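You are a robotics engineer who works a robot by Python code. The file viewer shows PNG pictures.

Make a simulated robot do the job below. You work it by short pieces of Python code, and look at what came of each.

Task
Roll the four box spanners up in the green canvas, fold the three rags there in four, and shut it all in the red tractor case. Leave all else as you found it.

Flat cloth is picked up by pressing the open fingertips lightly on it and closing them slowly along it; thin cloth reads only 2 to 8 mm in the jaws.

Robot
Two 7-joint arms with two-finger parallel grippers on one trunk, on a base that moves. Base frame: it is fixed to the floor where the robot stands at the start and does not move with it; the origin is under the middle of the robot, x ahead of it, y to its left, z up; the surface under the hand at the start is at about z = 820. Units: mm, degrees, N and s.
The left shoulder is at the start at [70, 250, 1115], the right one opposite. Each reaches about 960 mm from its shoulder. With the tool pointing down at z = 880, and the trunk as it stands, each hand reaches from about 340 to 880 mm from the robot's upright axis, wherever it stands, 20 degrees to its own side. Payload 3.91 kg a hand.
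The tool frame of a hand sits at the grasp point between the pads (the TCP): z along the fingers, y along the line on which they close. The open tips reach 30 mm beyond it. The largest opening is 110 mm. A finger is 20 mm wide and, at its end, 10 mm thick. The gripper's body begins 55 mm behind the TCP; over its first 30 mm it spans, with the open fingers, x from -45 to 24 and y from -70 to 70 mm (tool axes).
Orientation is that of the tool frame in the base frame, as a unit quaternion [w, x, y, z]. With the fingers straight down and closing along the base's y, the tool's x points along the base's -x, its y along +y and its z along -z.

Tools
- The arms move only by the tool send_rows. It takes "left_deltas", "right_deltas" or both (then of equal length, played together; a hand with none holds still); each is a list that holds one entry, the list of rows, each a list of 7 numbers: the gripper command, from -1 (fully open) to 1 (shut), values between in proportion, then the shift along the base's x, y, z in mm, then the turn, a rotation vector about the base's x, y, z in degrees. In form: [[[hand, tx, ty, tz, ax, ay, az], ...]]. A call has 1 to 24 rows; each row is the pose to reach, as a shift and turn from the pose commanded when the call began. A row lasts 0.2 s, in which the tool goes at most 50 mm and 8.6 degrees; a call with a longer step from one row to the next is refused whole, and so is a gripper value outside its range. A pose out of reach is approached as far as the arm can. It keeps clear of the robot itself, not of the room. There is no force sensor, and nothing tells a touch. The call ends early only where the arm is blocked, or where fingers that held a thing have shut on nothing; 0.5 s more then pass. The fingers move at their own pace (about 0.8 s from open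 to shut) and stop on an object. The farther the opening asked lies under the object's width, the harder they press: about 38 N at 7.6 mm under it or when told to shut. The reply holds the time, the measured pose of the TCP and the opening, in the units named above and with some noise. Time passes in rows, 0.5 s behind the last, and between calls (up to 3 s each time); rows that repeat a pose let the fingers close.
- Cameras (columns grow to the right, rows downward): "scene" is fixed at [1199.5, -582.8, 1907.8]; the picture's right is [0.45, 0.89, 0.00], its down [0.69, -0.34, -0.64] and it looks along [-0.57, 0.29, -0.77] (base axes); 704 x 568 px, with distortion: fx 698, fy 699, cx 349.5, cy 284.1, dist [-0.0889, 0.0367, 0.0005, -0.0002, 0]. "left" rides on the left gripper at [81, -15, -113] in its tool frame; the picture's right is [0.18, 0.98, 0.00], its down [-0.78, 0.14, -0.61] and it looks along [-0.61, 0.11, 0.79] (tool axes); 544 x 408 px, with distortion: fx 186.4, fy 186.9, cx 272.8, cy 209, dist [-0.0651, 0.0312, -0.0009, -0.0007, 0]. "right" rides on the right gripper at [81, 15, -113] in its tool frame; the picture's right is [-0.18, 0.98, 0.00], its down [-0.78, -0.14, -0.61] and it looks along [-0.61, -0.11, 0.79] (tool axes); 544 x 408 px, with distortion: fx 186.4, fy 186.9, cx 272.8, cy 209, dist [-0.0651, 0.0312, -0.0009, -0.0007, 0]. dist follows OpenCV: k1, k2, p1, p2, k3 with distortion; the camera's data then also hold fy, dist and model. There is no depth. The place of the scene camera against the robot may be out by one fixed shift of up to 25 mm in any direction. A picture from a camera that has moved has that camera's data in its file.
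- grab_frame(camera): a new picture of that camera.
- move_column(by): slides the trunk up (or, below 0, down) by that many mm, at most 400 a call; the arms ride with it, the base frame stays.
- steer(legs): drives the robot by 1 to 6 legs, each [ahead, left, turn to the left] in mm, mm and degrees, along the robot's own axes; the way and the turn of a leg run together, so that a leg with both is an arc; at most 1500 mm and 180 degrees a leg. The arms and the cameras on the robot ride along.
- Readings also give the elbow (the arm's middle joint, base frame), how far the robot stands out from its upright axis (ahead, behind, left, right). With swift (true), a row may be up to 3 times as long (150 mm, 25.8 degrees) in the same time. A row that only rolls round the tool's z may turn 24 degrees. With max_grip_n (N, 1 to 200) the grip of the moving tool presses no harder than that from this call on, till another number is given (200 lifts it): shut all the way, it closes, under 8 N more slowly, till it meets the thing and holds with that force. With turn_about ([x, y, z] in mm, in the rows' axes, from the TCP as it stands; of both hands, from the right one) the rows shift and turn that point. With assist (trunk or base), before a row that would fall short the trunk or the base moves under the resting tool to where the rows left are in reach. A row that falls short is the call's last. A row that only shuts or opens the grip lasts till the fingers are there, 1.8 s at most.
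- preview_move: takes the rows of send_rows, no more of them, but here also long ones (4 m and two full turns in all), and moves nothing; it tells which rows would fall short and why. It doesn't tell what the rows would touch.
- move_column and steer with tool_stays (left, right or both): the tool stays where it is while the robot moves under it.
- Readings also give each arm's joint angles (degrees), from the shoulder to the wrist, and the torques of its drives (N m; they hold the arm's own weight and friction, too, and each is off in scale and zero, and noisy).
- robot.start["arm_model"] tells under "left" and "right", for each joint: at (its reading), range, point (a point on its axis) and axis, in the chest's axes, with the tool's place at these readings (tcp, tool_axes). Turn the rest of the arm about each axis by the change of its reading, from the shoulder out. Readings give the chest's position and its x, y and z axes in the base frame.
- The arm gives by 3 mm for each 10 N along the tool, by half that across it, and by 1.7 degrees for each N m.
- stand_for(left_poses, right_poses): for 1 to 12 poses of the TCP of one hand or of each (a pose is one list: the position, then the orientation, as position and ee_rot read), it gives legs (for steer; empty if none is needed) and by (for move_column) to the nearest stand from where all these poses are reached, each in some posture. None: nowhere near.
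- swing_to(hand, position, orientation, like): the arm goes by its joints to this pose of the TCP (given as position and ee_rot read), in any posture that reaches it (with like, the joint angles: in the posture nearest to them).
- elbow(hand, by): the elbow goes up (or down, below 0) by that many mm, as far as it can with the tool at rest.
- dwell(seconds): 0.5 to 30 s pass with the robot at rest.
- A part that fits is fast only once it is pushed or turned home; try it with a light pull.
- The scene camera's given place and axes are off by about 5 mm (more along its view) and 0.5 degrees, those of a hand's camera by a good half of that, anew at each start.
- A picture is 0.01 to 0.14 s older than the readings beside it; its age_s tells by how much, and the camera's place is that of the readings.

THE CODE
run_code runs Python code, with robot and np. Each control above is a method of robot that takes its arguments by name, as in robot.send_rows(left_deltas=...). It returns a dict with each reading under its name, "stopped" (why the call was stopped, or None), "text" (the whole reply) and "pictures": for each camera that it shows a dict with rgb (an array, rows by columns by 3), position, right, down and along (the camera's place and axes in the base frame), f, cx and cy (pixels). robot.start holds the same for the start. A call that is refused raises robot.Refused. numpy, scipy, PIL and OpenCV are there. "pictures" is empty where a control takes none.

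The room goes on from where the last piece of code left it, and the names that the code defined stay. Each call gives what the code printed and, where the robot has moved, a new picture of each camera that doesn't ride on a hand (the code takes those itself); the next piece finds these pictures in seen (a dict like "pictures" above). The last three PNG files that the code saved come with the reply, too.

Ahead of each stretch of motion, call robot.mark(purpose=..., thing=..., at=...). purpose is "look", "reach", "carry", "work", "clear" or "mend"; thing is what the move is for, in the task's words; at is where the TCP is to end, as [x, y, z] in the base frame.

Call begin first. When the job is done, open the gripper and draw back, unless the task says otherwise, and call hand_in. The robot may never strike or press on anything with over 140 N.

Request:
begin()

```text
The code runs in /workdir/runs/start0.
clock: 0.0
left_position: [642.8, 93.1, 1065.3]
left_ee_rot: [-0.003, -0.001, 1.0, -0.002]
left_finger_gap: 110.0
left_joint angles: [103.9, 24.4, -89.7, 82.2, 102.1, -97.4, 58.7]
left_joint torques: [23.8, 1.48, 9.85, -3.01, 0.13, -0.13, 0.1]
left_elbow: [430.9, 397.1, 1205.0]
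right_position: [456.8, -358.1, 1066.8]
right_ee_rot: [-0.003, 0.0, 1.0, 0.004]
right_finger_gap: 110.0
right_joint angles: [125.8, 70.3, -107.8, 119.5, -71.5, 98.1, -131.2]
right_joint torques: [14.07, -7.82, 8.93, -2.58, -0.1, -0.17, 0.01]
right_elbow: [197.9, -619.8, 1199.0]
trunk travel left (down, up): [-550.0, 390.0]
robot x, y, heading: [0.2, 0.2, 0.0]
stands out: [700.0, 290.0, 470.0, 700.0]
chest position: [4.1, -1.3, 1114.5]
chest axes: [[1.0, 0.0, -0.0038], [0.0, 1.0, 0.0011], [0.0038, -0.0011, 1.0]]
at 0 s; pictures: scene
```

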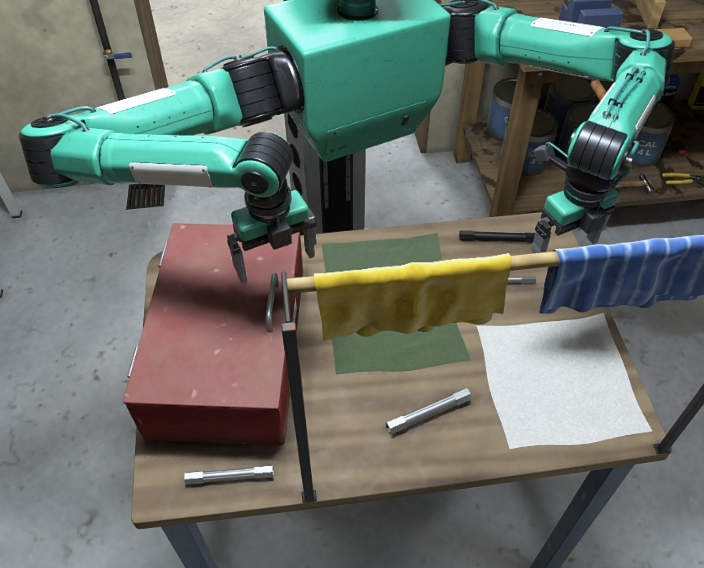

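```python
from PIL import Image
import cv2, json
print({k:v for k,v in robot.start.items() if k not in('pictures',)})
def save(p,name,s=2):
    im=Image.fromarray(p['rgb']); im=im.resize((im.width*s,im.height*s),Image.LANCZOS); im.save(name)
P={}
for c in ['scene','left','right']:
    r=robot.grab_frame(camera=c)
    p=r['pictures'][c]; P[c]=p
    print(c,{k:v for k,v in p.items() if k!='rgb'})
    save(p,c+'.png')
```

```text
{'stopped': None, 'text': 'clock: 0.0\nleft_position: [642.8, 93.1, 1065.3]\nleft_ee_rot: [-0.003, -0.001, 1.0, -0.002]\nleft_finger_gap: 110.0\nleft_joint angles: [103.9, 24.4, -89.7, 82.2, 102.1, -97.4, 58.7]\nleft_joint torques: [23.8, 1.48, 9.85, -3.01, 0.13, -0.13, 0.1]\nleft_elbow: [430.9, 397.1, 1205.0]\nright_position: [456.8, -358.1, 1066.8]\nright_ee_rot: [-0.003, 0.0, 1.0, 0.004]\nright_finger_gap: 110.0\nright_joint angles: [125.8, 70.3, -107.8, 119.5, -71.5, 98.1, -131.2]\nright_joint torques: [14.07, -7.82, 8.93, -2.58, -0.1, -0.17, 0.01]\nright_elbow: [197.9, -619.8, 1199.0]\ntrunk travel left (down, up): [-550.0, 390.0]\nrobot x, y, heading: [0.2, 0.2, 0.0]\nstands out: [700.0, 290.0, 470.0, 700.0]\nchest position: [4.1, -1.3, 1114.5]\nchest axes: [[1.0, 0.0, -0.0038], [0.0, 1.0, 0.0011], [0.0038, -0.0011, 1.0]]', 'clock': 0.0, 'left_position': [642.8, 93.1, 1065.3], 'left_ee_rot': [-0.003, -0.001, 1.0, -0.002], 'left_finger_gap': 110.0, 'left_joint angles': [103.9, 24.4, -89.7, 82.2, 102.1, -97.4, 58.7], 'left_joint torques': [23.8, 1.48, 9.85, -3.01, 0.13, -0.13, 0.1], 'left_elbow': [430.9, 397.1, 1205.0], 'right_position': [456.8, -358.1, 1066.8], 'right_ee_rot': [-0.003, 0.0, 1.0, 0.004], 'right_finger_gap': 110.0, 'right_joint angles': [125.8, 70.3, -107.8, 119.5, -71.5, 98.1, -131.2], 'right_joint torques': [14.07, -7.82, 8.93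, -2.58, -0.1, -0.17, 0.01], 'right_elbow': [197.9, -619.8, 1199.0], 'trunk travel left (down, up)': [-550.0, 390.0], 'robot x, y, heading': [0.2, 0.2, 0.0], 'stands out': [700.0, 290.0, 470.0, 700.0], 'chest position': [4.1, -1.3, 1114.5], 'chest axes': [[1.0, 0.0, -0.0038], [0.0, 1.0, 0.0011], [0.0038, -0.0011, 1.0]], 'arm_model': {'left': {'at': [103.95, 24.43, -89.74, 82.15, 102.1, -97.45, 58.7], 'range': [[-66.0, 170.0], [-23.0, 147.0], [-147.0, 147.0], [2.0, 144.0], [-164.0, 164.0], [-115.0, 115.0], [-172.0, 172.0]], 'point': [[65.8, 175.6, 0.4], [65.8, 251.2, 0.3], [171.7, 300.9, 27.0], [426.9, 398.5, 91.4], [504.5, 309.1, 111.6], [634.5, 96.5, 145.8], [634.6, 96.1, 90.8]], 'axis': [[0.0, -1.0, 0.0011], [-0.2447, 0.001, 0.9696], [-0.8828, -0.4139, -0.2223], [0.2465, -0.0051, -0.9691], [-0.5167, 0.8453, -0.1359], [-0.8534, -0.5213, 0.0019], [-0.0017, 0.0064, 1.0]], 'slides': [False, False, False, False, False, False, False], 'tcp': [634.8, 95.2, -44.2], 'tool_axes': [[-1.0, -0.0021, -0.0017], [-0.0021, 1.0, -0.0064], [0.0017, -0.0064, -1.0]]}, 'right': {'at': [125.83, 70.26, -107.75, 119.52, -71.47, 98.08, -131.19], 'range': [[-66.0, 170.0], [-23.0, 147.0], [-147.0, 147.0], [2.0, 144.0], [-164.0, 164.0], [-115.0, 115.0], [-172.0, 172.0]], 'point': [[65.8, -173.2, 0.8], [65.8, -248.8, 0.8], [98.6, -361.7, 24.8], [193.1, -618.8, 86.4], [284.0, -543.9, 109.8], [448.1, -356.8, 146.5], [448.2, -356.4, 91.5]], 'axis': [[0.0, -1.0, 0.0011], [0.5884, -0.0009, -0.8086], [0.2731, -0.941, 0.1997], [-0.3284, 0.104, 0.9388], [0.6522, 0.7439, 0.1457], [-0.7521, 0.659, 0.0024], [0.0017, 0.0055, -1.0]], 'slides': [False, False, False, False, False, False, False], 'tcp': [448.4, -355.7, -43.5], 'tool_axes': [[-1.0, 0.0005, -0.0017], [0.0005, 1.0, 0.0055], [0.0017, 0.0055, -1.0]]}}}
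scene {'position': array([1199.5, -582.8, 1907.8]), 'right': array([0.4464, 0.8948, 0.    ]), 'down': array([ 0.6884, -0.3434, -0.6389]), 'along': array([-0.5717,  0.2852, -0.7693]), 'f': 698.0, 'cx': 349.5, 'cy': 284.1, 'fy': 699.0, 'dist': array([-0.0889,  0.0367,  0.0005, -0.0002,  0.    ]), 'model': 'radial', 'age_s': 0.08}
left {'position': array([ 562.7,   78.2, 1178.3]), 'right': array([-0.1796,  0.9837, -0.0035]), 'down': array([0.7794, 0.1445, 0.6097]), 'along': array([ 0.6003,  0.1068, -0.7926]), 'f': 186.4, 'cx': 272.8, 'cy': 209.0, 'fy': 186.9, 'dist': array([-0.0651,  0.0312, -0.0009, -0.0007,  0.    ]), 'model': 'radial', 'age_s': 0.014}
right {'position': array([ 376.3, -343.2, 1180. ]), 'right': array([0.1793, 0.9838, 0.0059]), 'down': array([ 0.7795, -0.1458,  0.6092]), 'along': array([ 0.6003, -0.1046, -0.793 ]), 'f': 186.4, 'cx': 272.8, 'cy': 209.0, 'fy': 186.9, 'dist': array([-0.0651,  0.0312, -0.0009, -0.0007,  0.    ]), 'model': 'radial', 'age_s': 0.047}
at 0 s; pictures: scene.png, left.png, right.png
```

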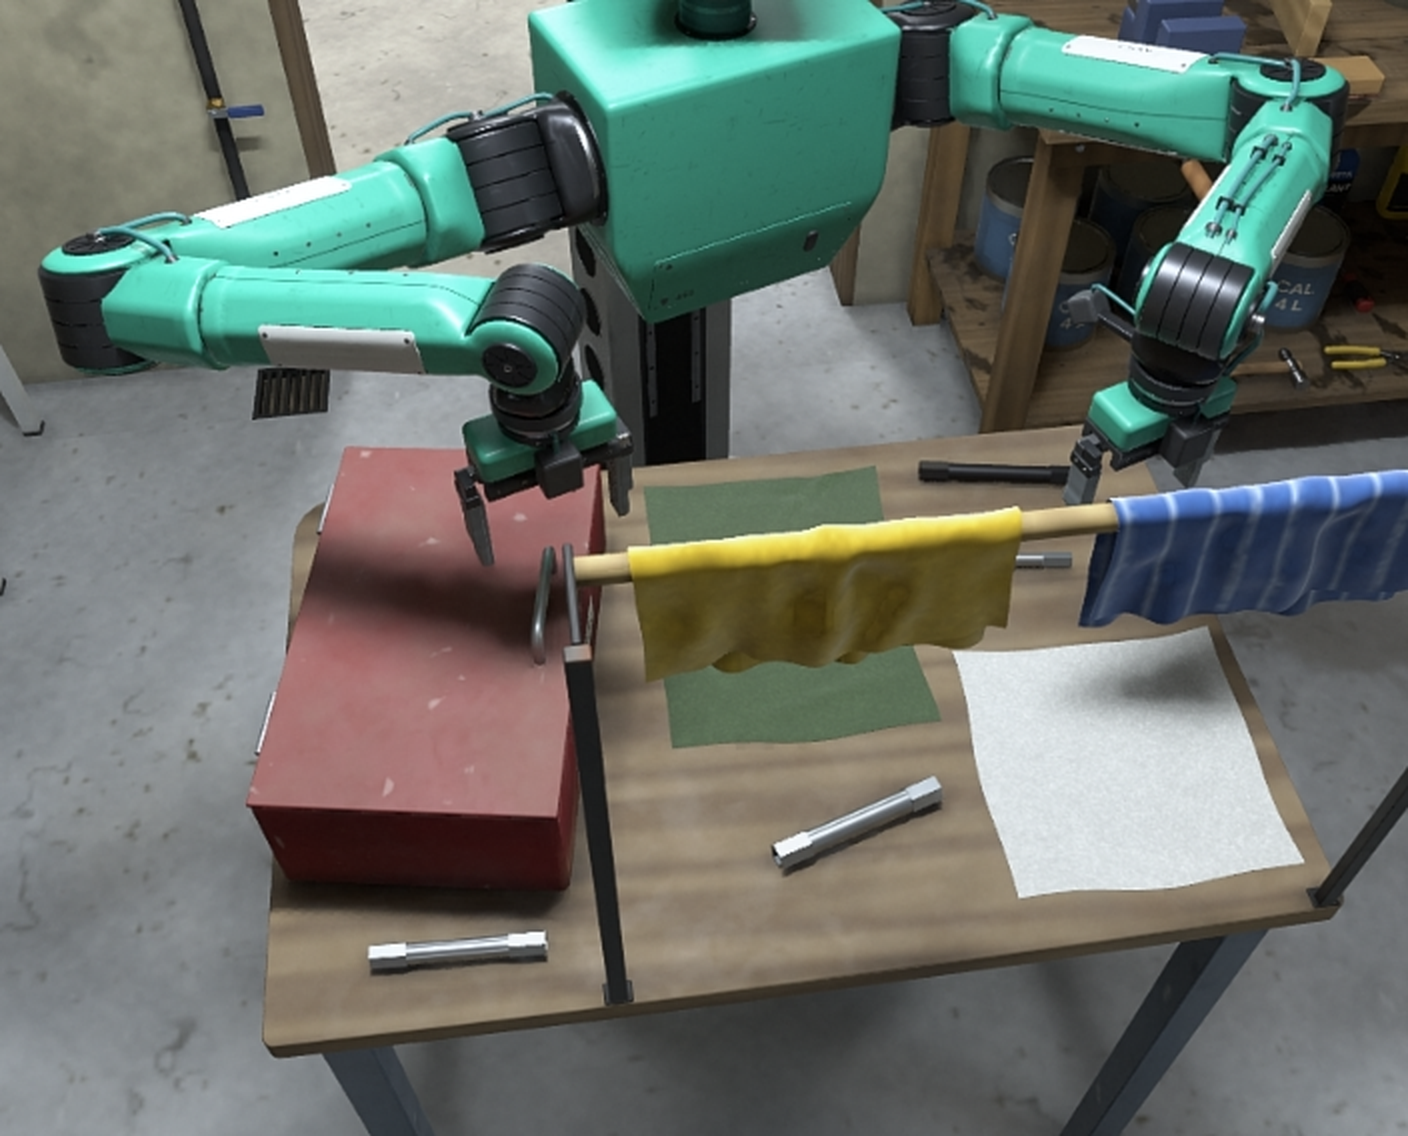

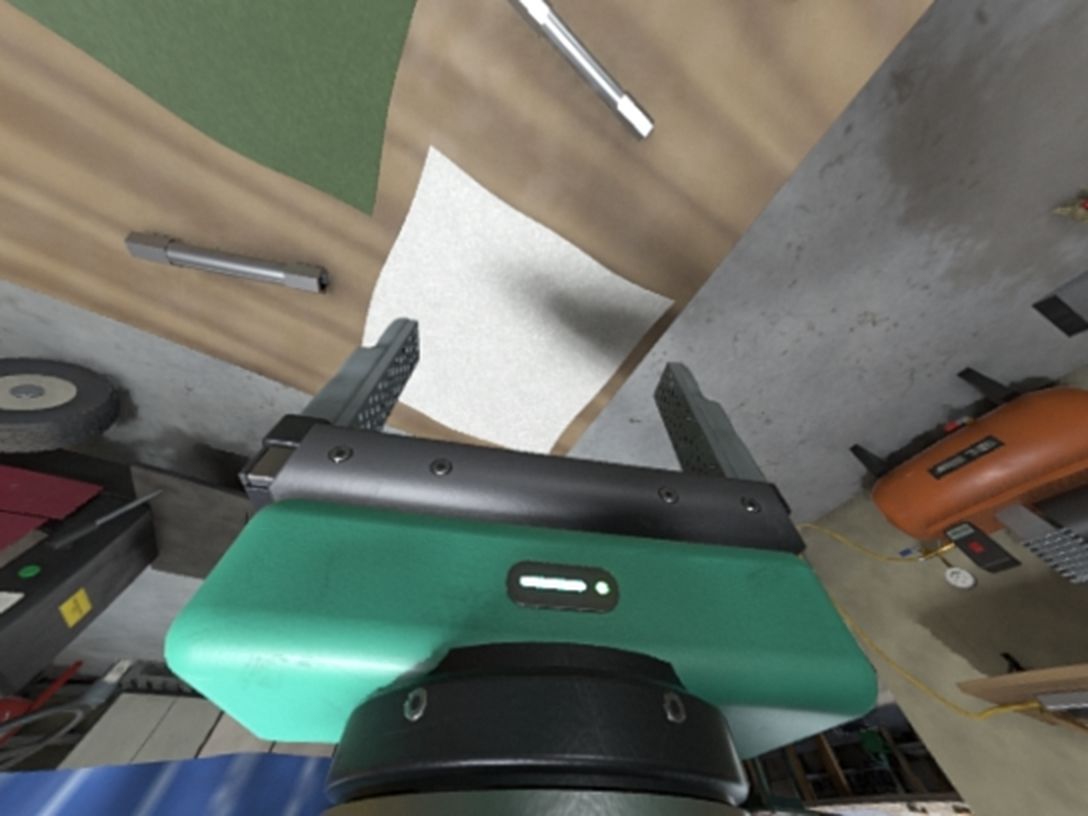

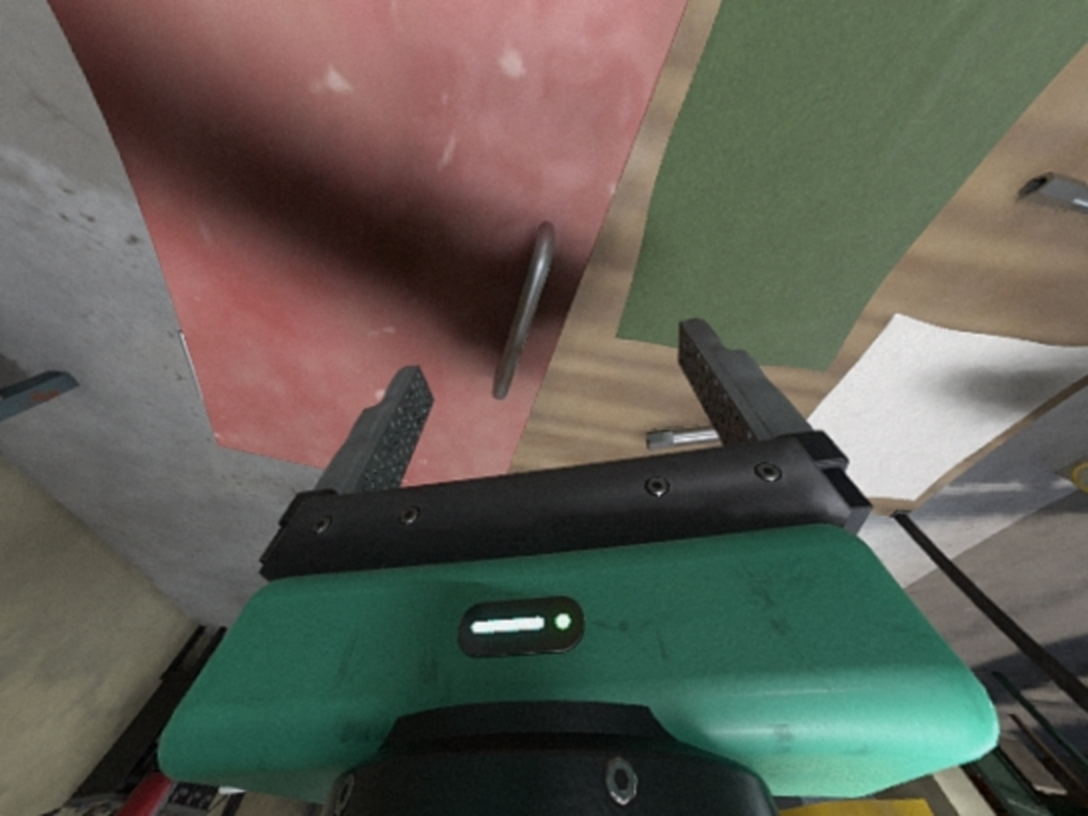

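```python
from scipy.spatial.transform import Rotation as Rot
def K(p): return np.array([[p['f'],0,p['cx']],[0,p.get('fy',p['f']),p['cy']],[0,0,1.]])
def ray(p,u,v):
    x=cv2.undistortPointsIter(np.array([[[u,v]]],float),K(p),np.array(p['dist'],float),None,None,(3,100,1e-9))[0,0]
    d=x[0]*np.array(p['right'])+x[1]*np.array(p['down'])+np.array(p['along'])
    return np.array(p['position'],float),d/np.linalg.norm(d)
def onz(p,u,v,z=820):
    o,d=ray(p,u,v); return o+d*(z-o[2])/d[2]
def proj(p,X):
    X=np.atleast_2d(np.array(X,float))-p['position']
    c=np.stack([X@p['right'],X@p['down'],X@p['along']],1)
    uv,_=cv2.projectPoints(c,np.zeros(3),np.zeros(3),K(p),np.array(p['dist'],float))
    return uv[:,0,:]
def tri(obs):
    A=np.zeros((3,3));b=np.zeros(3);R=[]
    for p,u,v in obs:
        o,d=ray(p,u,v);M=np.eye(3)-np.outer(d,d);A+=M;b+=M@o;R.append((o,M))
    X=np.linalg.solve(A,b)
    return X,[round(float(np.linalg.norm(M@(X-o))),1) for o,M in R]
def crop(p,box,name,s=5,grid=True):
    from PIL import ImageDraw
    x0,y0,x1,y1=box
    im=Image.fromarray(p['rgb']).crop(box); im=im.resize((im.width*s,im.height*s),Image.BICUBIC)
    if grid:
        d=ImageDraw.Draw(im)
        for x in range((x0//20+1)*20,x1,20):
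            d.line([((x-x0+.5)*s,0),((x-x0+.5)*s,8)],fill=(255,255,0)); d.text(((x-x0+.5)*s+2,8),str(x),fill=(255,255,0))
        for y in range((y0//20+1)*20,y1,20):
            d.line([(0,(y-y0+.5)*s),(8,(y-y0+.5)*s)],fill=(255,255,0)); d.text((10,(y-y0+.5)*s-4),str(y),fill=(255,255,0))
    im.save(name)
np.set_printoptions(precision=1,suppress=True,linewidth=150)
S,L,R=P['scene'],P['left'],P['right']
def h(*a): return [x/2-0.25 for x in a]
print('white near-right',tri([(S,*h(953,651)),(L,*h(431,146)),(R,*h(896,314))]))
print('white near-left',tri([(S,*h(1209,627)),(L,*h(674,301))]))
print('green far-left',tri([(S,*h(941,719)),(L,*h(372,215)),(R,*h(829,371))]))
print('green far-right',tri([(S,*h(672,748)),(R,*h(616,337))]))
print('handle a',tri([(S,*h(540,660)),(R,*h(499,396))]))
print('lid far R',tri([(S,*h(247,803)),(R,*h(217,443))]))
for n,uv in dict(tableFR=(265,1050),tableFL=(1340,905),tableNL=(1120,428),tableNR=(300,520),g1=(644,486),g2=(876,466),g3=(941,719),g4=(672,748),w1=(953,651),w2=(1209,627),w3=(1303,862),w4=(1019,898),postR=(618,995),postL=(1322,898),caseFR=(288,880),caseFL=(568,888)).items():
    print(n,onz(S,*h(*uv)))
crop(S,(110,200,360,520),'a.png',4)
crop(S,(300,200,704,480),'b.png',3)
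```

```text
white near-right (array([586.2,  -7.3, 817.1]), [6.1, 5.5, 3.0])
white near-left (array([675.9, 238.2, 807.3]), [8.7, 8.7])
green far-left (array([646.3, -58.8, 815.9]), [6.1, 6.0, 3.3])
green far-right (array([ 563.3, -295.9,  807.3]), [1.9, 1.9])
handle a (array([ 520.4, -398.5,  956.5]), [4.1, 4.1])
lid far R (array([ 532.8, -658.5,  940.3]), [3.9, 3.9])
tableFR [ 682.6 -712.6  820. ]
tableFL [972.8 146.  820. ]
tableNL [418.1 331.6 820. ]
tableNR [ 144.2 -525.5  820. ]
g1 [ 262.3 -181.4  820. ]
g2 [347.3  55.6 820. ]
g3 [654.5 -59.1 820. ]
g4 [ 570.7 -297.3  820. ]
w1 [593.3  -6.  820. ]
w2 [683.3 238.6 820. ]
w3 [926.  145.2 820. ]
w4 [839.4 -98.3 820. ]
postR [ 764.3 -439.7  820. ]
postL [960.4 136.4 820. ]
caseFR [ 544.6 -652.9  820. ]
caseFL [ 658.  -438.3  820. ]
at 0 s; pictures: a.png, b.png
```

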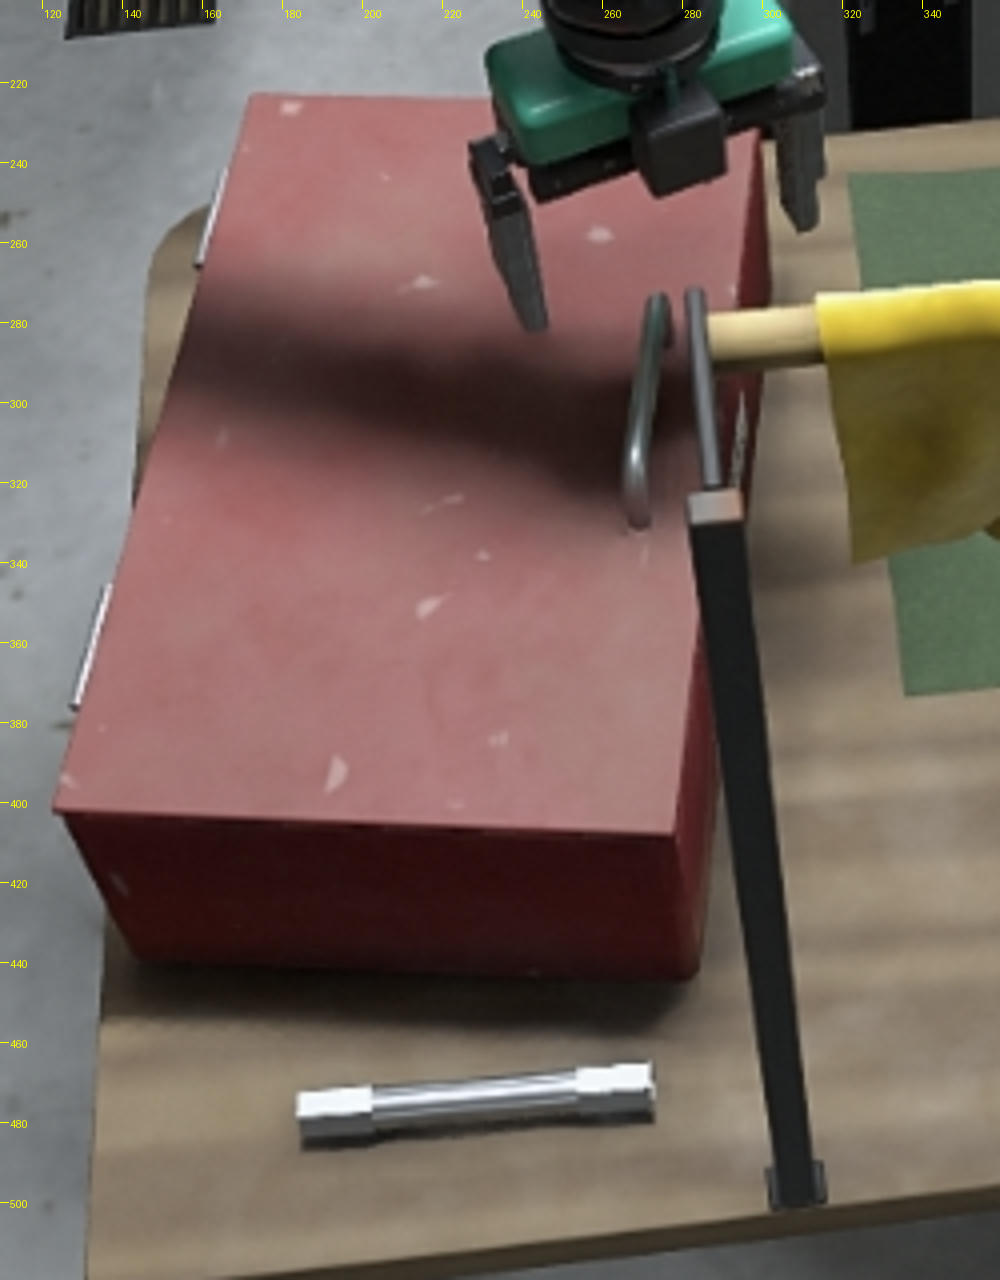

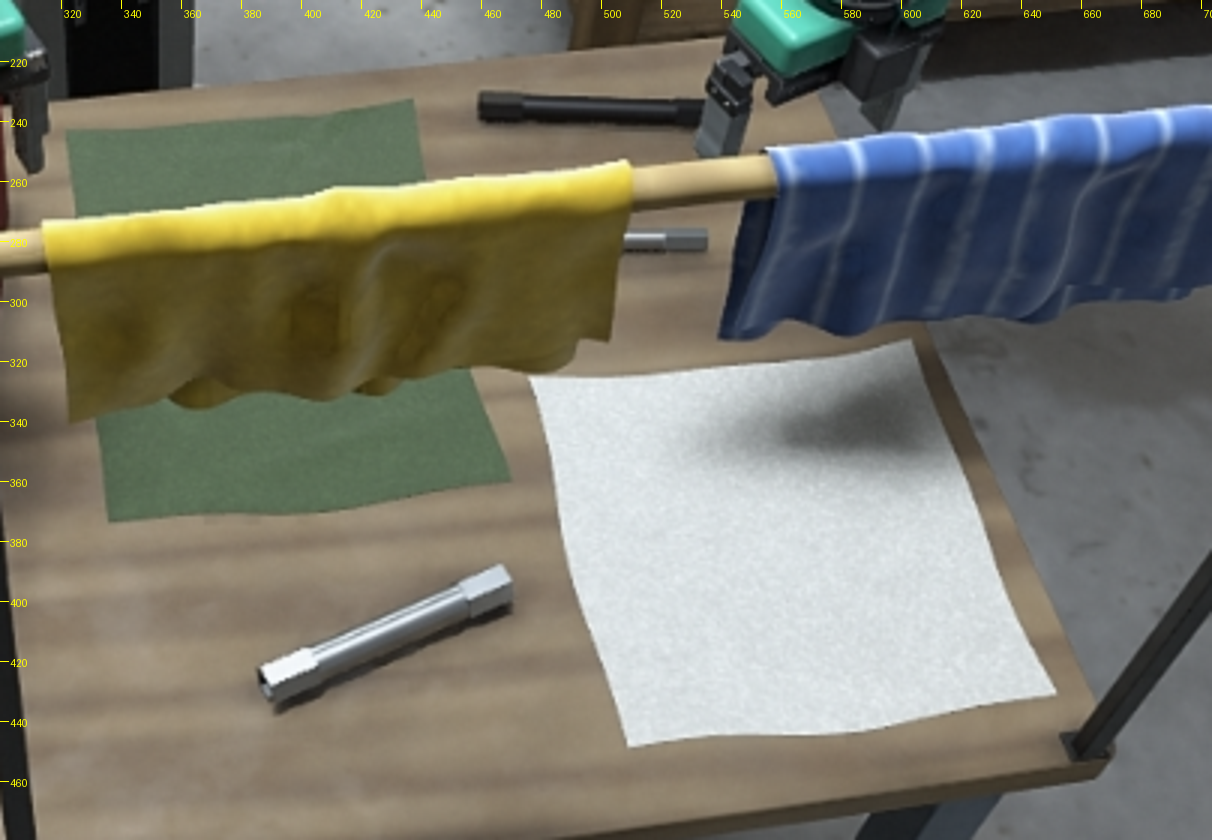

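```python
print('LR white',tri([(L,*h(431,146)),(R,*h(896,314))]))
print('LR green',tri([(L,*h(372,215)),(R,*h(829,371))]))
for p,uv in [(L,(431,146)),(R,(896,314)),(L,(372,215)),(R,(829,371)),(L,(674,301)),(R,(616,337))]: print(onz(p,*h(*uv)))
from PIL import ImageDraw
def overlay(p,pts,box,name,s=6,lines=()):
    crop(p,box,name,s); im=Image.open(name); d=ImageDraw.Draw(im)
    f=lambda q:((q[0]-box[0]+.5)*s,(q[1]-box[1]+.5)*s)
    if len(pts):
      for q in proj(p,pts):
        x,y=f(q); d.ellipse([x-3,y-3,x+3,y+3],outline=(255,0,255))
    for ln in lines:
        ln=np.array(ln,float); dense=np.concatenate([np.linspace(a,b,10) for a,b in zip(ln[:-1],ln[1:])])
        d.line([f(q) for q in proj(p,dense)],fill=(0,255,255))
    im.save(name)
def tips(c): return [np.array(c)+[dx,sy*dy,-30] for dx in(-10,10) for sy in(-1,1) for dy in(55,65)]
overlay(S,tips([456.8,-358.1,1066.8]),(210,190,340,300),'a.png',8)
overlay(S,tips([642.8,93.1,1065.3]),(510,170,640,280),'b.png',8)
crop(L,(0,330,300,408),'c.png',4)
```

```text
LR white (array([582.3, -10.7, 821.7]), [1.5, 1.5])
LR green (array([641. , -61.2, 822.1]), [1.1, 1.1])
[583.8 -11.7 820. ]
[581.8  -8.7 820. ]
[642.4 -62.6 820. ]
[641.4 -59.4 820. ]
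[667.8 224.3 820. ]
[ 556.6 -299.3  820. ]
at 0 s; pictures: a.png, b.png, c.png
```

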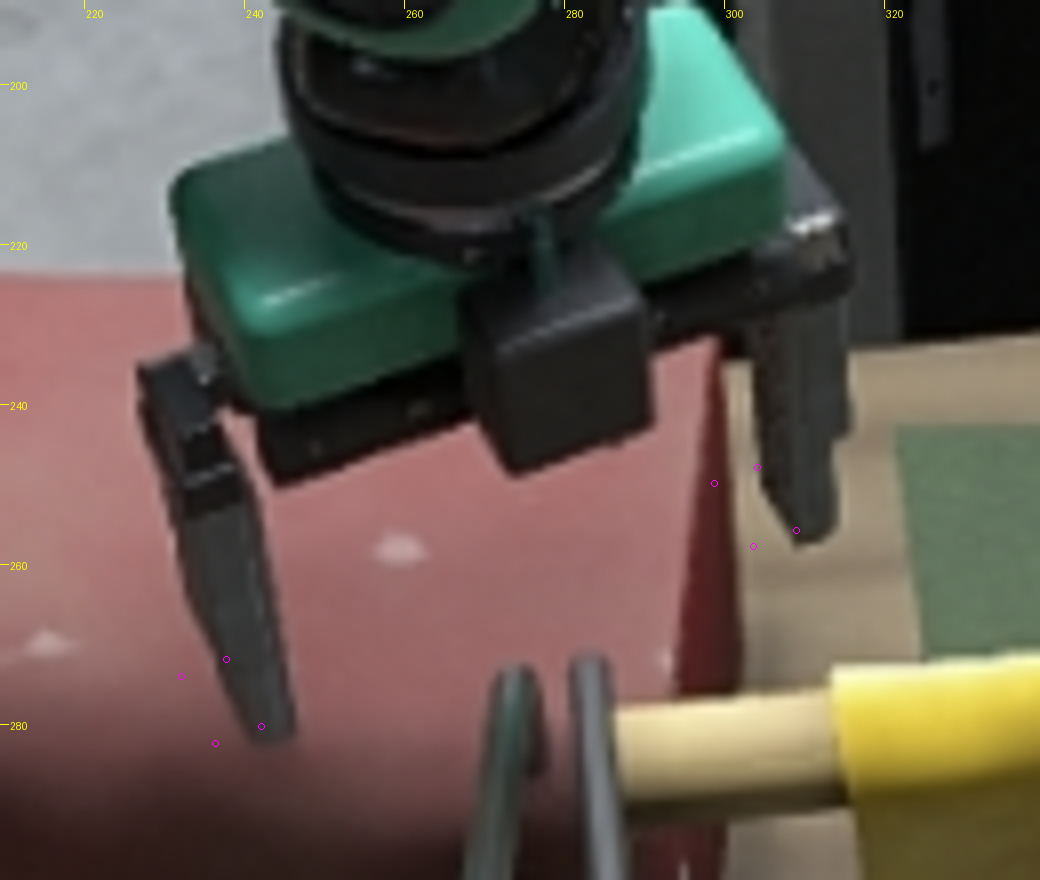

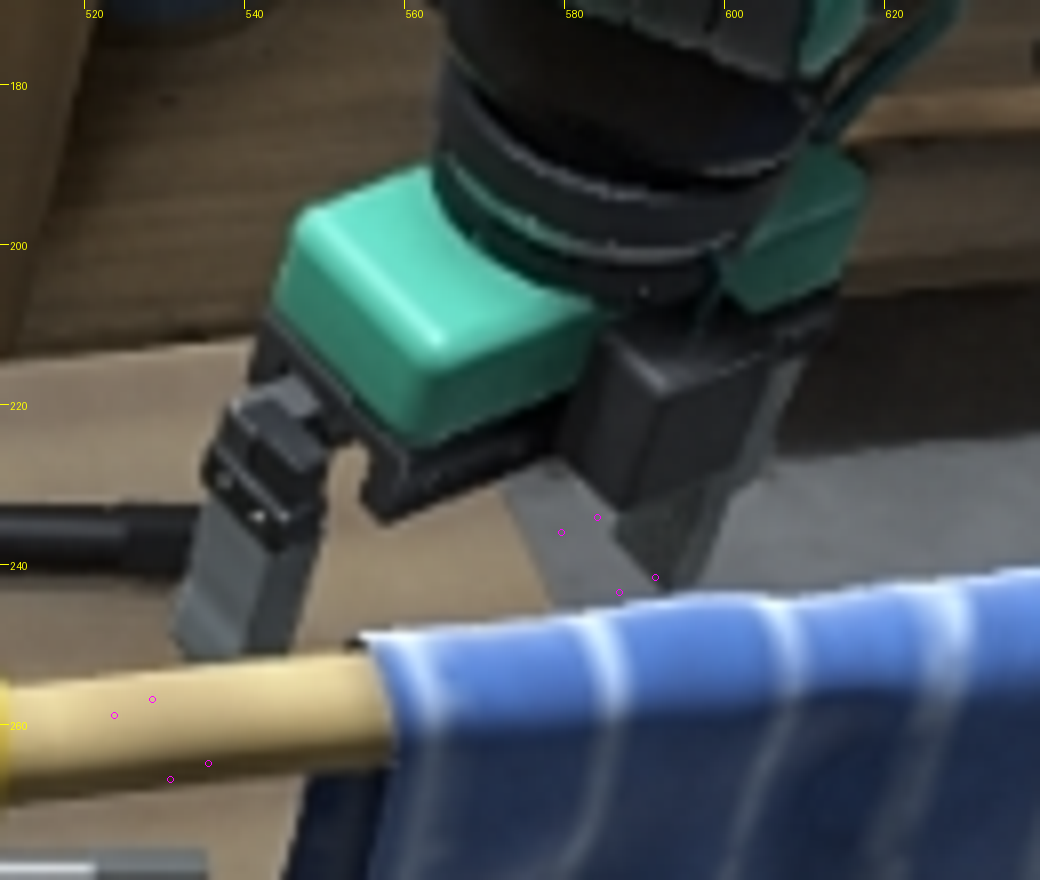

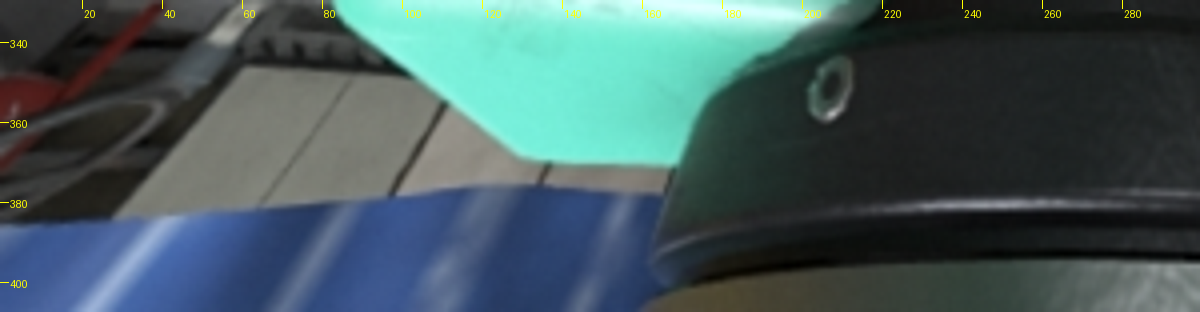

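```python
from scipy.optimize import least_squares
cal=[([582.8,-10.2,821],h(953,651)),([641.5,-61,821],h(941,719)),([556.6,-299.3,821],h(672,748)),([667.8,224.3,821],h(1209,627)),
([466.8,-423.1,1036.8],(240.5,282.5)),([466.8,-413.1,1036.8],(246.3,281.5)),([466.8,-303.1,1036.8],(309,257.5)),([466.8,-293.1,1036.8],(314,255.5)),([632.8,28.1,1035.3],(531.3,249.5))]
S0={k:v for k,v in S.items()}
def adj(p,x):
    q=dict(p); Rm=Rot.from_rotvec(np.radians(x[3:6])).as_matrix()
    q['position']=np.array(S0['position'])+x[:3]
    for k in('right','down','along'): q[k]=Rm@S0[k]
    return q
def res(x):
    q=adj(S0,x); return np.concatenate([proj(q,X)[0]-uv for X,uv in cal]+[x[:3]/15,x[3:]/0.4])
sol=least_squares(res,np.zeros(6)); print(sol.x,sol.fun)
SX=sol.x
def fix(p): return adj(p,SX)
S=fix(S0)
for n,uv in dict(tableFR=(265,1045),tableFL=(1340,905),tableNL=(1120,428),tableNR=(300,520),g1=(644,486),g2=(876,466),g3=(941,719),g4=(672,748),w1=(953,651),w2=(1209,627),w3=(1303,862),w4=(1019,898),postR=(618,993),postL=(1322,898),caseFR=(288,880),caseFL=(568,888)).items():
    print(n,onz(S,*h(*uv),821))
print('handle a',tri([(S,*h(540,660)),(R,*h(499,396))]))
print('lid far R',tri([(S,*h(247,803)),(R,*h(217,443))]))
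print('mark',tri([(S,*h(519,517)),(R,*h(512,63))]), tri([(S,*h(429,540)),(R,*h(335,80))]))
# post top
pb=onz(S,*h(618,993),821)
for z in range(1150,1400,25): print(z,proj(S,[pb[0],pb[1],z]))
```

```text
[  1.1 -12.7 -36.    0.5   1.3  -0.4] [ 2.1 -1.2  2.8 -2.7  0.6 -2.2 -2.  -2.1 -1.   0.2 -1.  -0.9 -1.2  0.2 -0.7  0.2  0.6  7.7  0.1 -0.8 -2.4  1.2  3.4 -1. ]
tableFR [ 666.3 -709.   821. ]
tableFL [959.3 126.2 821. ]
tableNL [408.4 323.5 821. ]
tableNR [ 132.  -522.9  821. ]
g1 [ 251.2 -183.3  821. ]
g2 [336.9  50.5 821. ]
g3 [644.2 -69.1 821. ]
g4 [ 560.3 -302.3  821. ]
w1 [583.4 -15.5 821. ]
w2 [673.6 224.3 821. ]
w3 [913.3 126.5 821. ]
w4 [ 827.  -110.8  821. ]
postR [ 750.2 -443.5  821. ]
postL [947.1 117.2 821. ]
caseFR [ 533.7 -651.1  821. ]
caseFL [ 646.7 -441.7  821. ]
handle a (array([ 517.6, -400.6,  959.5]), [1.1, 1.1])
lid far R (array([ 530. , -656. ,  943.8]), [2.1, 2.1])
mark (array([ 346. , -351.3,  944.5]), [1.0, 1.0]) (array([ 337.5, -434.7,  947.4]), [1.0, 1.0])
1150 [[295.7 382.6]]
1175 [[294.4 371.1]]
1200 [[293.1 359. ]]
1225 [[291.7 346.4]]
1250 [[290.2 333.2]]
1275 [[288.6 319.3]]
1300 [[287.  304.7]]
1325 [[285.3 289.3]]
1350 [[283.5 273.1]]
1375 [[281.6 256. ]]
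at 0 s; pictures: none, as the robot has not moved
```

```python
cal=cal[:-1]
sol=least_squares(res,np.zeros(6)); print(sol.x,sol.fun)
SX=sol.x
S=fix(S0)
for n,uv in dict(tableFR=(265,1045),tableFL=(1340,905),tableNL=(1120,428),tableNR=(300,520),g1=(644,486),g2=(876,466),g3=(941,719),g4=(672,748),w1=(953,651),w2=(1209,627),w3=(1303,862),w4=(1019,898),postR=(618,993),postL=(1322,898),caseFR=(288,880),caseFL=(568,888)).items():
    print(n,onz(S,*h(*uv),821))
print('handle a',tri([(S,*h(540,660)),(R,*h(499,396))]))
print('lid far R',tri([(S,*h(247,803)),(R,*h(217,443))]))
print('mark',tri([(S,*h(519,517)),(R,*h(512,63))]), tri([(S,*h(429,540)),(R,*h(335,80))]))
pb=onz(S,*h(618,993),821)
for z in range(1225,1300,10): print(z,proj(S,[pb[0],pb[1],z]))
for z in (1240,1250,1260,1270):
    print(z,'rod',onz(S,287,283.5,z),onz(S,530,259.5,z),'arm end',onz(S,282.5,273,z),'post top',onz(S,288,325.5,z+10))
crop(R,(380,340,544,408),'c.png',6)
crop(S,(260,230,520,360),'a.png',5)
crop(S,(500,200,704,360),'b.png',6)
```

```text
[-13.9  -3.  -20.3   0.4   0.2   0.3] [ 1.9  0.1  2.  -1.1 -0.2 -2.4 -1.9  0.9 -0.7  0.6 -0.6 -0.5 -0.5  1.1  0.   1.1 -0.9 -0.2 -1.4  0.9  0.5  0.8]
tableFR [ 671.2 -707.9  821. ]
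tableFL [954.4 138.2 821. ]
tableNL [404.5 320.8 821. ]
tableNR [ 142.8 -528.1  821. ]
g1 [ 255.7 -188.1  821. ]
g2 [337.2  46.7 821. ]
g3 [642.  -65.8 821. ]
g4 [ 561.4 -301.2  821. ]
w1 [581.  -13.4 821. ]
w2 [667.8 229.1 821. ]
w3 [908.2 137.3 821. ]
w4 [ 824.6 -103.7  821. ]
postR [ 751.7 -439.8  821. ]
postL [942.3 128.7 821. ]
caseFR [ 538.9 -651.2  821. ]
caseFL [ 648.7 -439.7  821. ]
handle a (array([ 517.4, -400.4,  959.8]), [1.3, 1.3])
lid far R (array([ 531. , -656.6,  942.6]), [2.9, 2.9])
mark (array([ 345.2, -352.2,  940.8]), [0.3, 0.3]) (array([ 336.7, -436.5,  943.1]), [1.0, 1.0])
1225 [[294.1 353.1]]
1235 [[293.6 348.1]]
1245 [[293.1 343. ]]
1255 [[292.6 337.8]]
1265 [[292.1 332.5]]
1275 [[291.5 327. ]]
1285 [[291.  321.5]]
1295 [[290.4 315.9]]
1240 rod [ 664.2 -410.6 1240. ] [ 761.6 -120.8 1240. ] arm end [ 646.2 -409.  1240. ] post top [ 730.3 -436.6 1250. ]
1250 rod [ 672.3 -413.3 1250. ] [ 768.1 -128.  1250. ] arm end [ 654.6 -411.8 1250. ] post top [ 737.4 -439.  1260. ]
1260 rod [ 680.3 -416.  1260. ] [ 774.7 -135.2 1260. ] arm end [ 662.9 -414.5 1260. ] post top [ 744.6 -441.3 1270. ]
1270 rod [ 688.4 -418.8 1270. ] [ 781.2 -142.4 1270. ] arm end [ 671.2 -417.2 1270. ] post top [ 751.7 -443.7 1280. ]
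at 0 s; pictures: c.png, a.png, b.png
```

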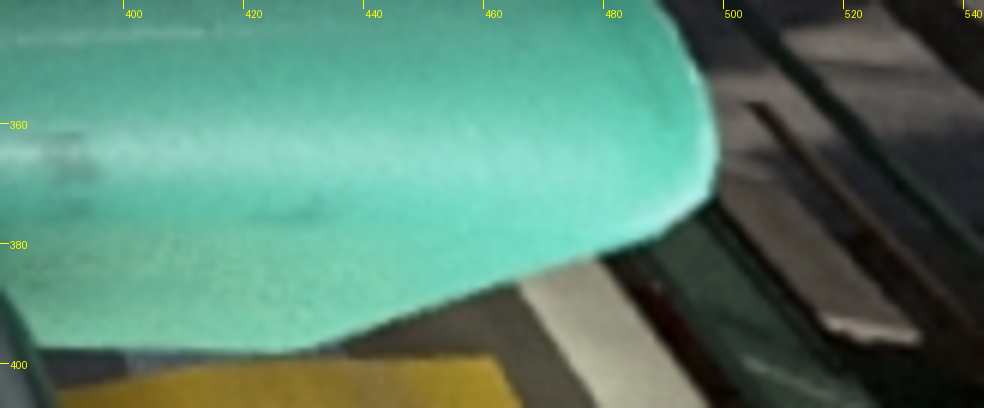

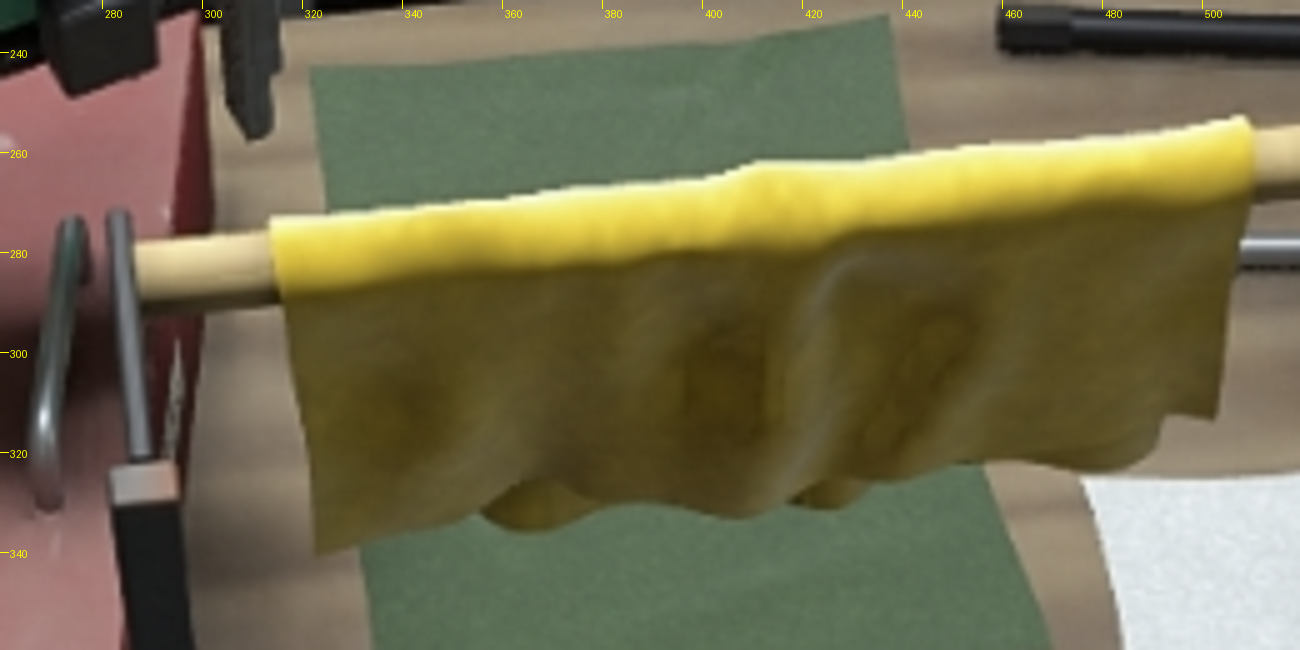

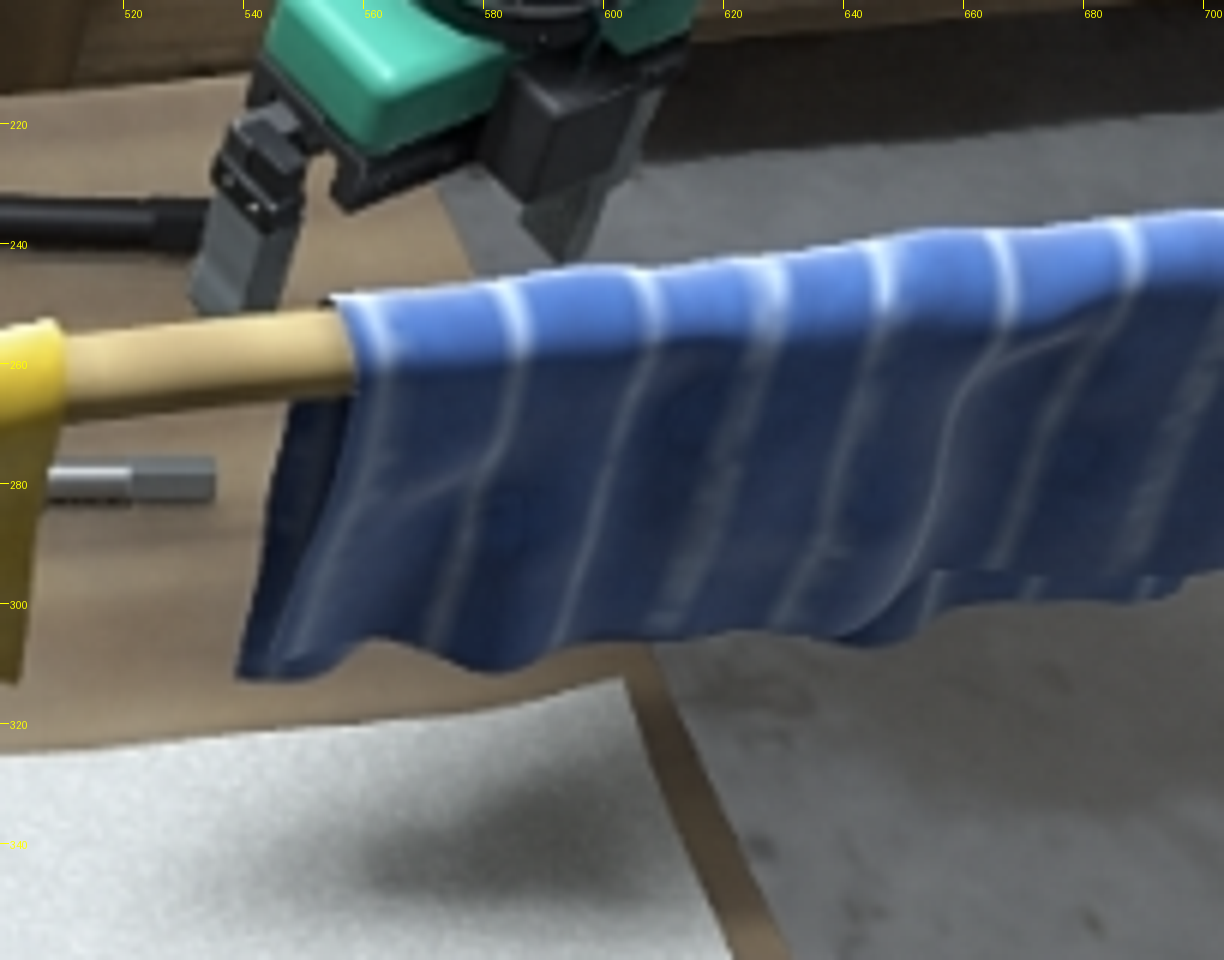

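```python
TH=-18.6
RT=Rot.from_euler('z',TH,degrees=True).as_matrix()
def T(X): return np.array(X,float)@RT       # base -> table
def B(U): return np.array(U,float)@RT.T     # table -> base
def st(u,v,z=821,p=None): return T(onz(p or S,u,v,z))
print('lid',st(123,402,943),st(278,408,943),st(171.5,223,943),st(299,232,943))
print('hinges',st(128,376,940),st(136,346,940),st(159,266,940),st(165.5,242,940))
print('handle feet',T([517.4,-400.4,959.8]),st(269,331,943),st(275,285,943))
for z in (970,980,990): print(z,st(268,316,z),st(274,274,z),st(272,228/2+0,z,R) ,T(onz(R,*h(546,230),z)),T(onz(R,*h(508,370),z)))
print('far-right sp',st(184.3,479,832),st(273,472,832))
print('centre sp',st(389,428,833),st(468.5,395,833),T(onz(L,*h(128,245),833)),T(onz(L,*h(325,280),833)))
print('left sp',st(535,279.5,830),T(onz(L,*h(648,130),830)),T(onz(L,*h(530,5),830)),T(onz(R,*h(1030,190),830)))
print('black',st(459.5,235,831),st(535,237.5,831),st(524.5,237,831))
def topview(p,ur,vr,z,name,s=2,grid=50):
    us=np.arange(ur[1],ur[0],-1/s); vs=np.arange(vr[1],vr[0],-1/s)
    V,U=np.meshgrid(vs,us); X=B(np.stack([U.ravel(),V.ravel(),np.full(U.size,z)],1))
    c=X-p['position']; c=np.stack([c@p['right'],c@p['down'],c@p['along']],1)
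    x=c[:,0]/c[:,2];y=c[:,1]/c[:,2];r2=x*x+y*y;k1,k2,p1,p2,k3=p['dist']
    f=1+k1*r2+k2*r2*r2
    xd=x*f+2*p1*x*y+p2*(r2+2*x*x); yd=y*f+p1*(r2+2*y*y)+2*p2*x*y
    mx=(xd*p['f']+p['cx']); my=(yd*p['fy']+p['cy']); mx[c[:,2]<=1]=-10
    im=cv2.remap(p['rgb'],mx.reshape(U.shape).astype('f4'),my.reshape(U.shape).astype('f4'),cv2.INTER_CUBIC)
    im=Image.fromarray(im); d=ImageDraw.Draw(im,'RGBA')
    for u in range(int(np.ceil(ur[0]/grid))*grid,int(ur[1]),grid):
        y=(ur[1]-u)*s; d.line([(0,y),(im.width,y)],fill=(255,255,255,50)); d.text((2,y-10),str(u),fill=(255,255,0,255))
    for v in range(int(np.ceil(vr[0]/grid))*grid,int(vr[1]),grid):
        x=(vr[1]-v)*s; d.line([(x,0),(x,im.height)],fill=(255,255,255,50)); d.text((x+2,2),str(v),fill=(255,255,0,255))
    if name: im.save(name)
    return im
topview(S,(250,900),(-500,470),826,'a.png',1.5)
topview(L,(250,900),(-200,470),826,'b.png',1.5)
```

```text
lid [ 716.3 -450.4  943. ] [ 756.7 -210.3  943. ] [ 328.2 -386.4  943. ] [ 384.4 -145.5  943. ]
hinges [ 666.6 -446.5  940. ] [ 608.6 -437.1  940. ] [ 433.9 -406.2  940. ] [ 374.5 -396.6  940. ]
handle feet [ 618.1 -214.5  959.8] [ 608.  -215.2  943. ] [ 508.9 -198.8  943. ]
970 [ 597.2 -214.   970. ] [ 506.7 -198.3  970. ] [ 503.7 -199.3  970. ] [ 504.3 -198.4  970. ] [ 590.  -210.8  970. ]
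980 [ 605.  -213.6  980. ] [ 515.4 -198.1  980. ] [ 501.9 -199.6  980. ] [ 502.5 -198.8  980. ] [ 584.1 -210.6  980. ]
990 [ 612.8 -213.2  990. ] [ 524.2 -197.8  990. ] [ 500.1 -199.9  990. ] [ 500.7 -199.1  990. ] [ 578.2 -210.3  990. ]
far-right sp [ 803.6 -373.7  832. ] [ 809.  -230.6  832. ]
centre sp [755. -31. 833.] [710.  117.8 833. ] [752.5 -33.  833. ] [699.7 123.6 833. ]
left sp [465.6 315.7 830. ] [466.9 317.2 830. ] [453.8 210.4 830. ] [446.6 191.9 830. ]
black [326.4 193.  831. ] [353.5 350.8 831. ] [349.3 328.9 831. ]
at 0 s; pictures: a.png, b.png
```

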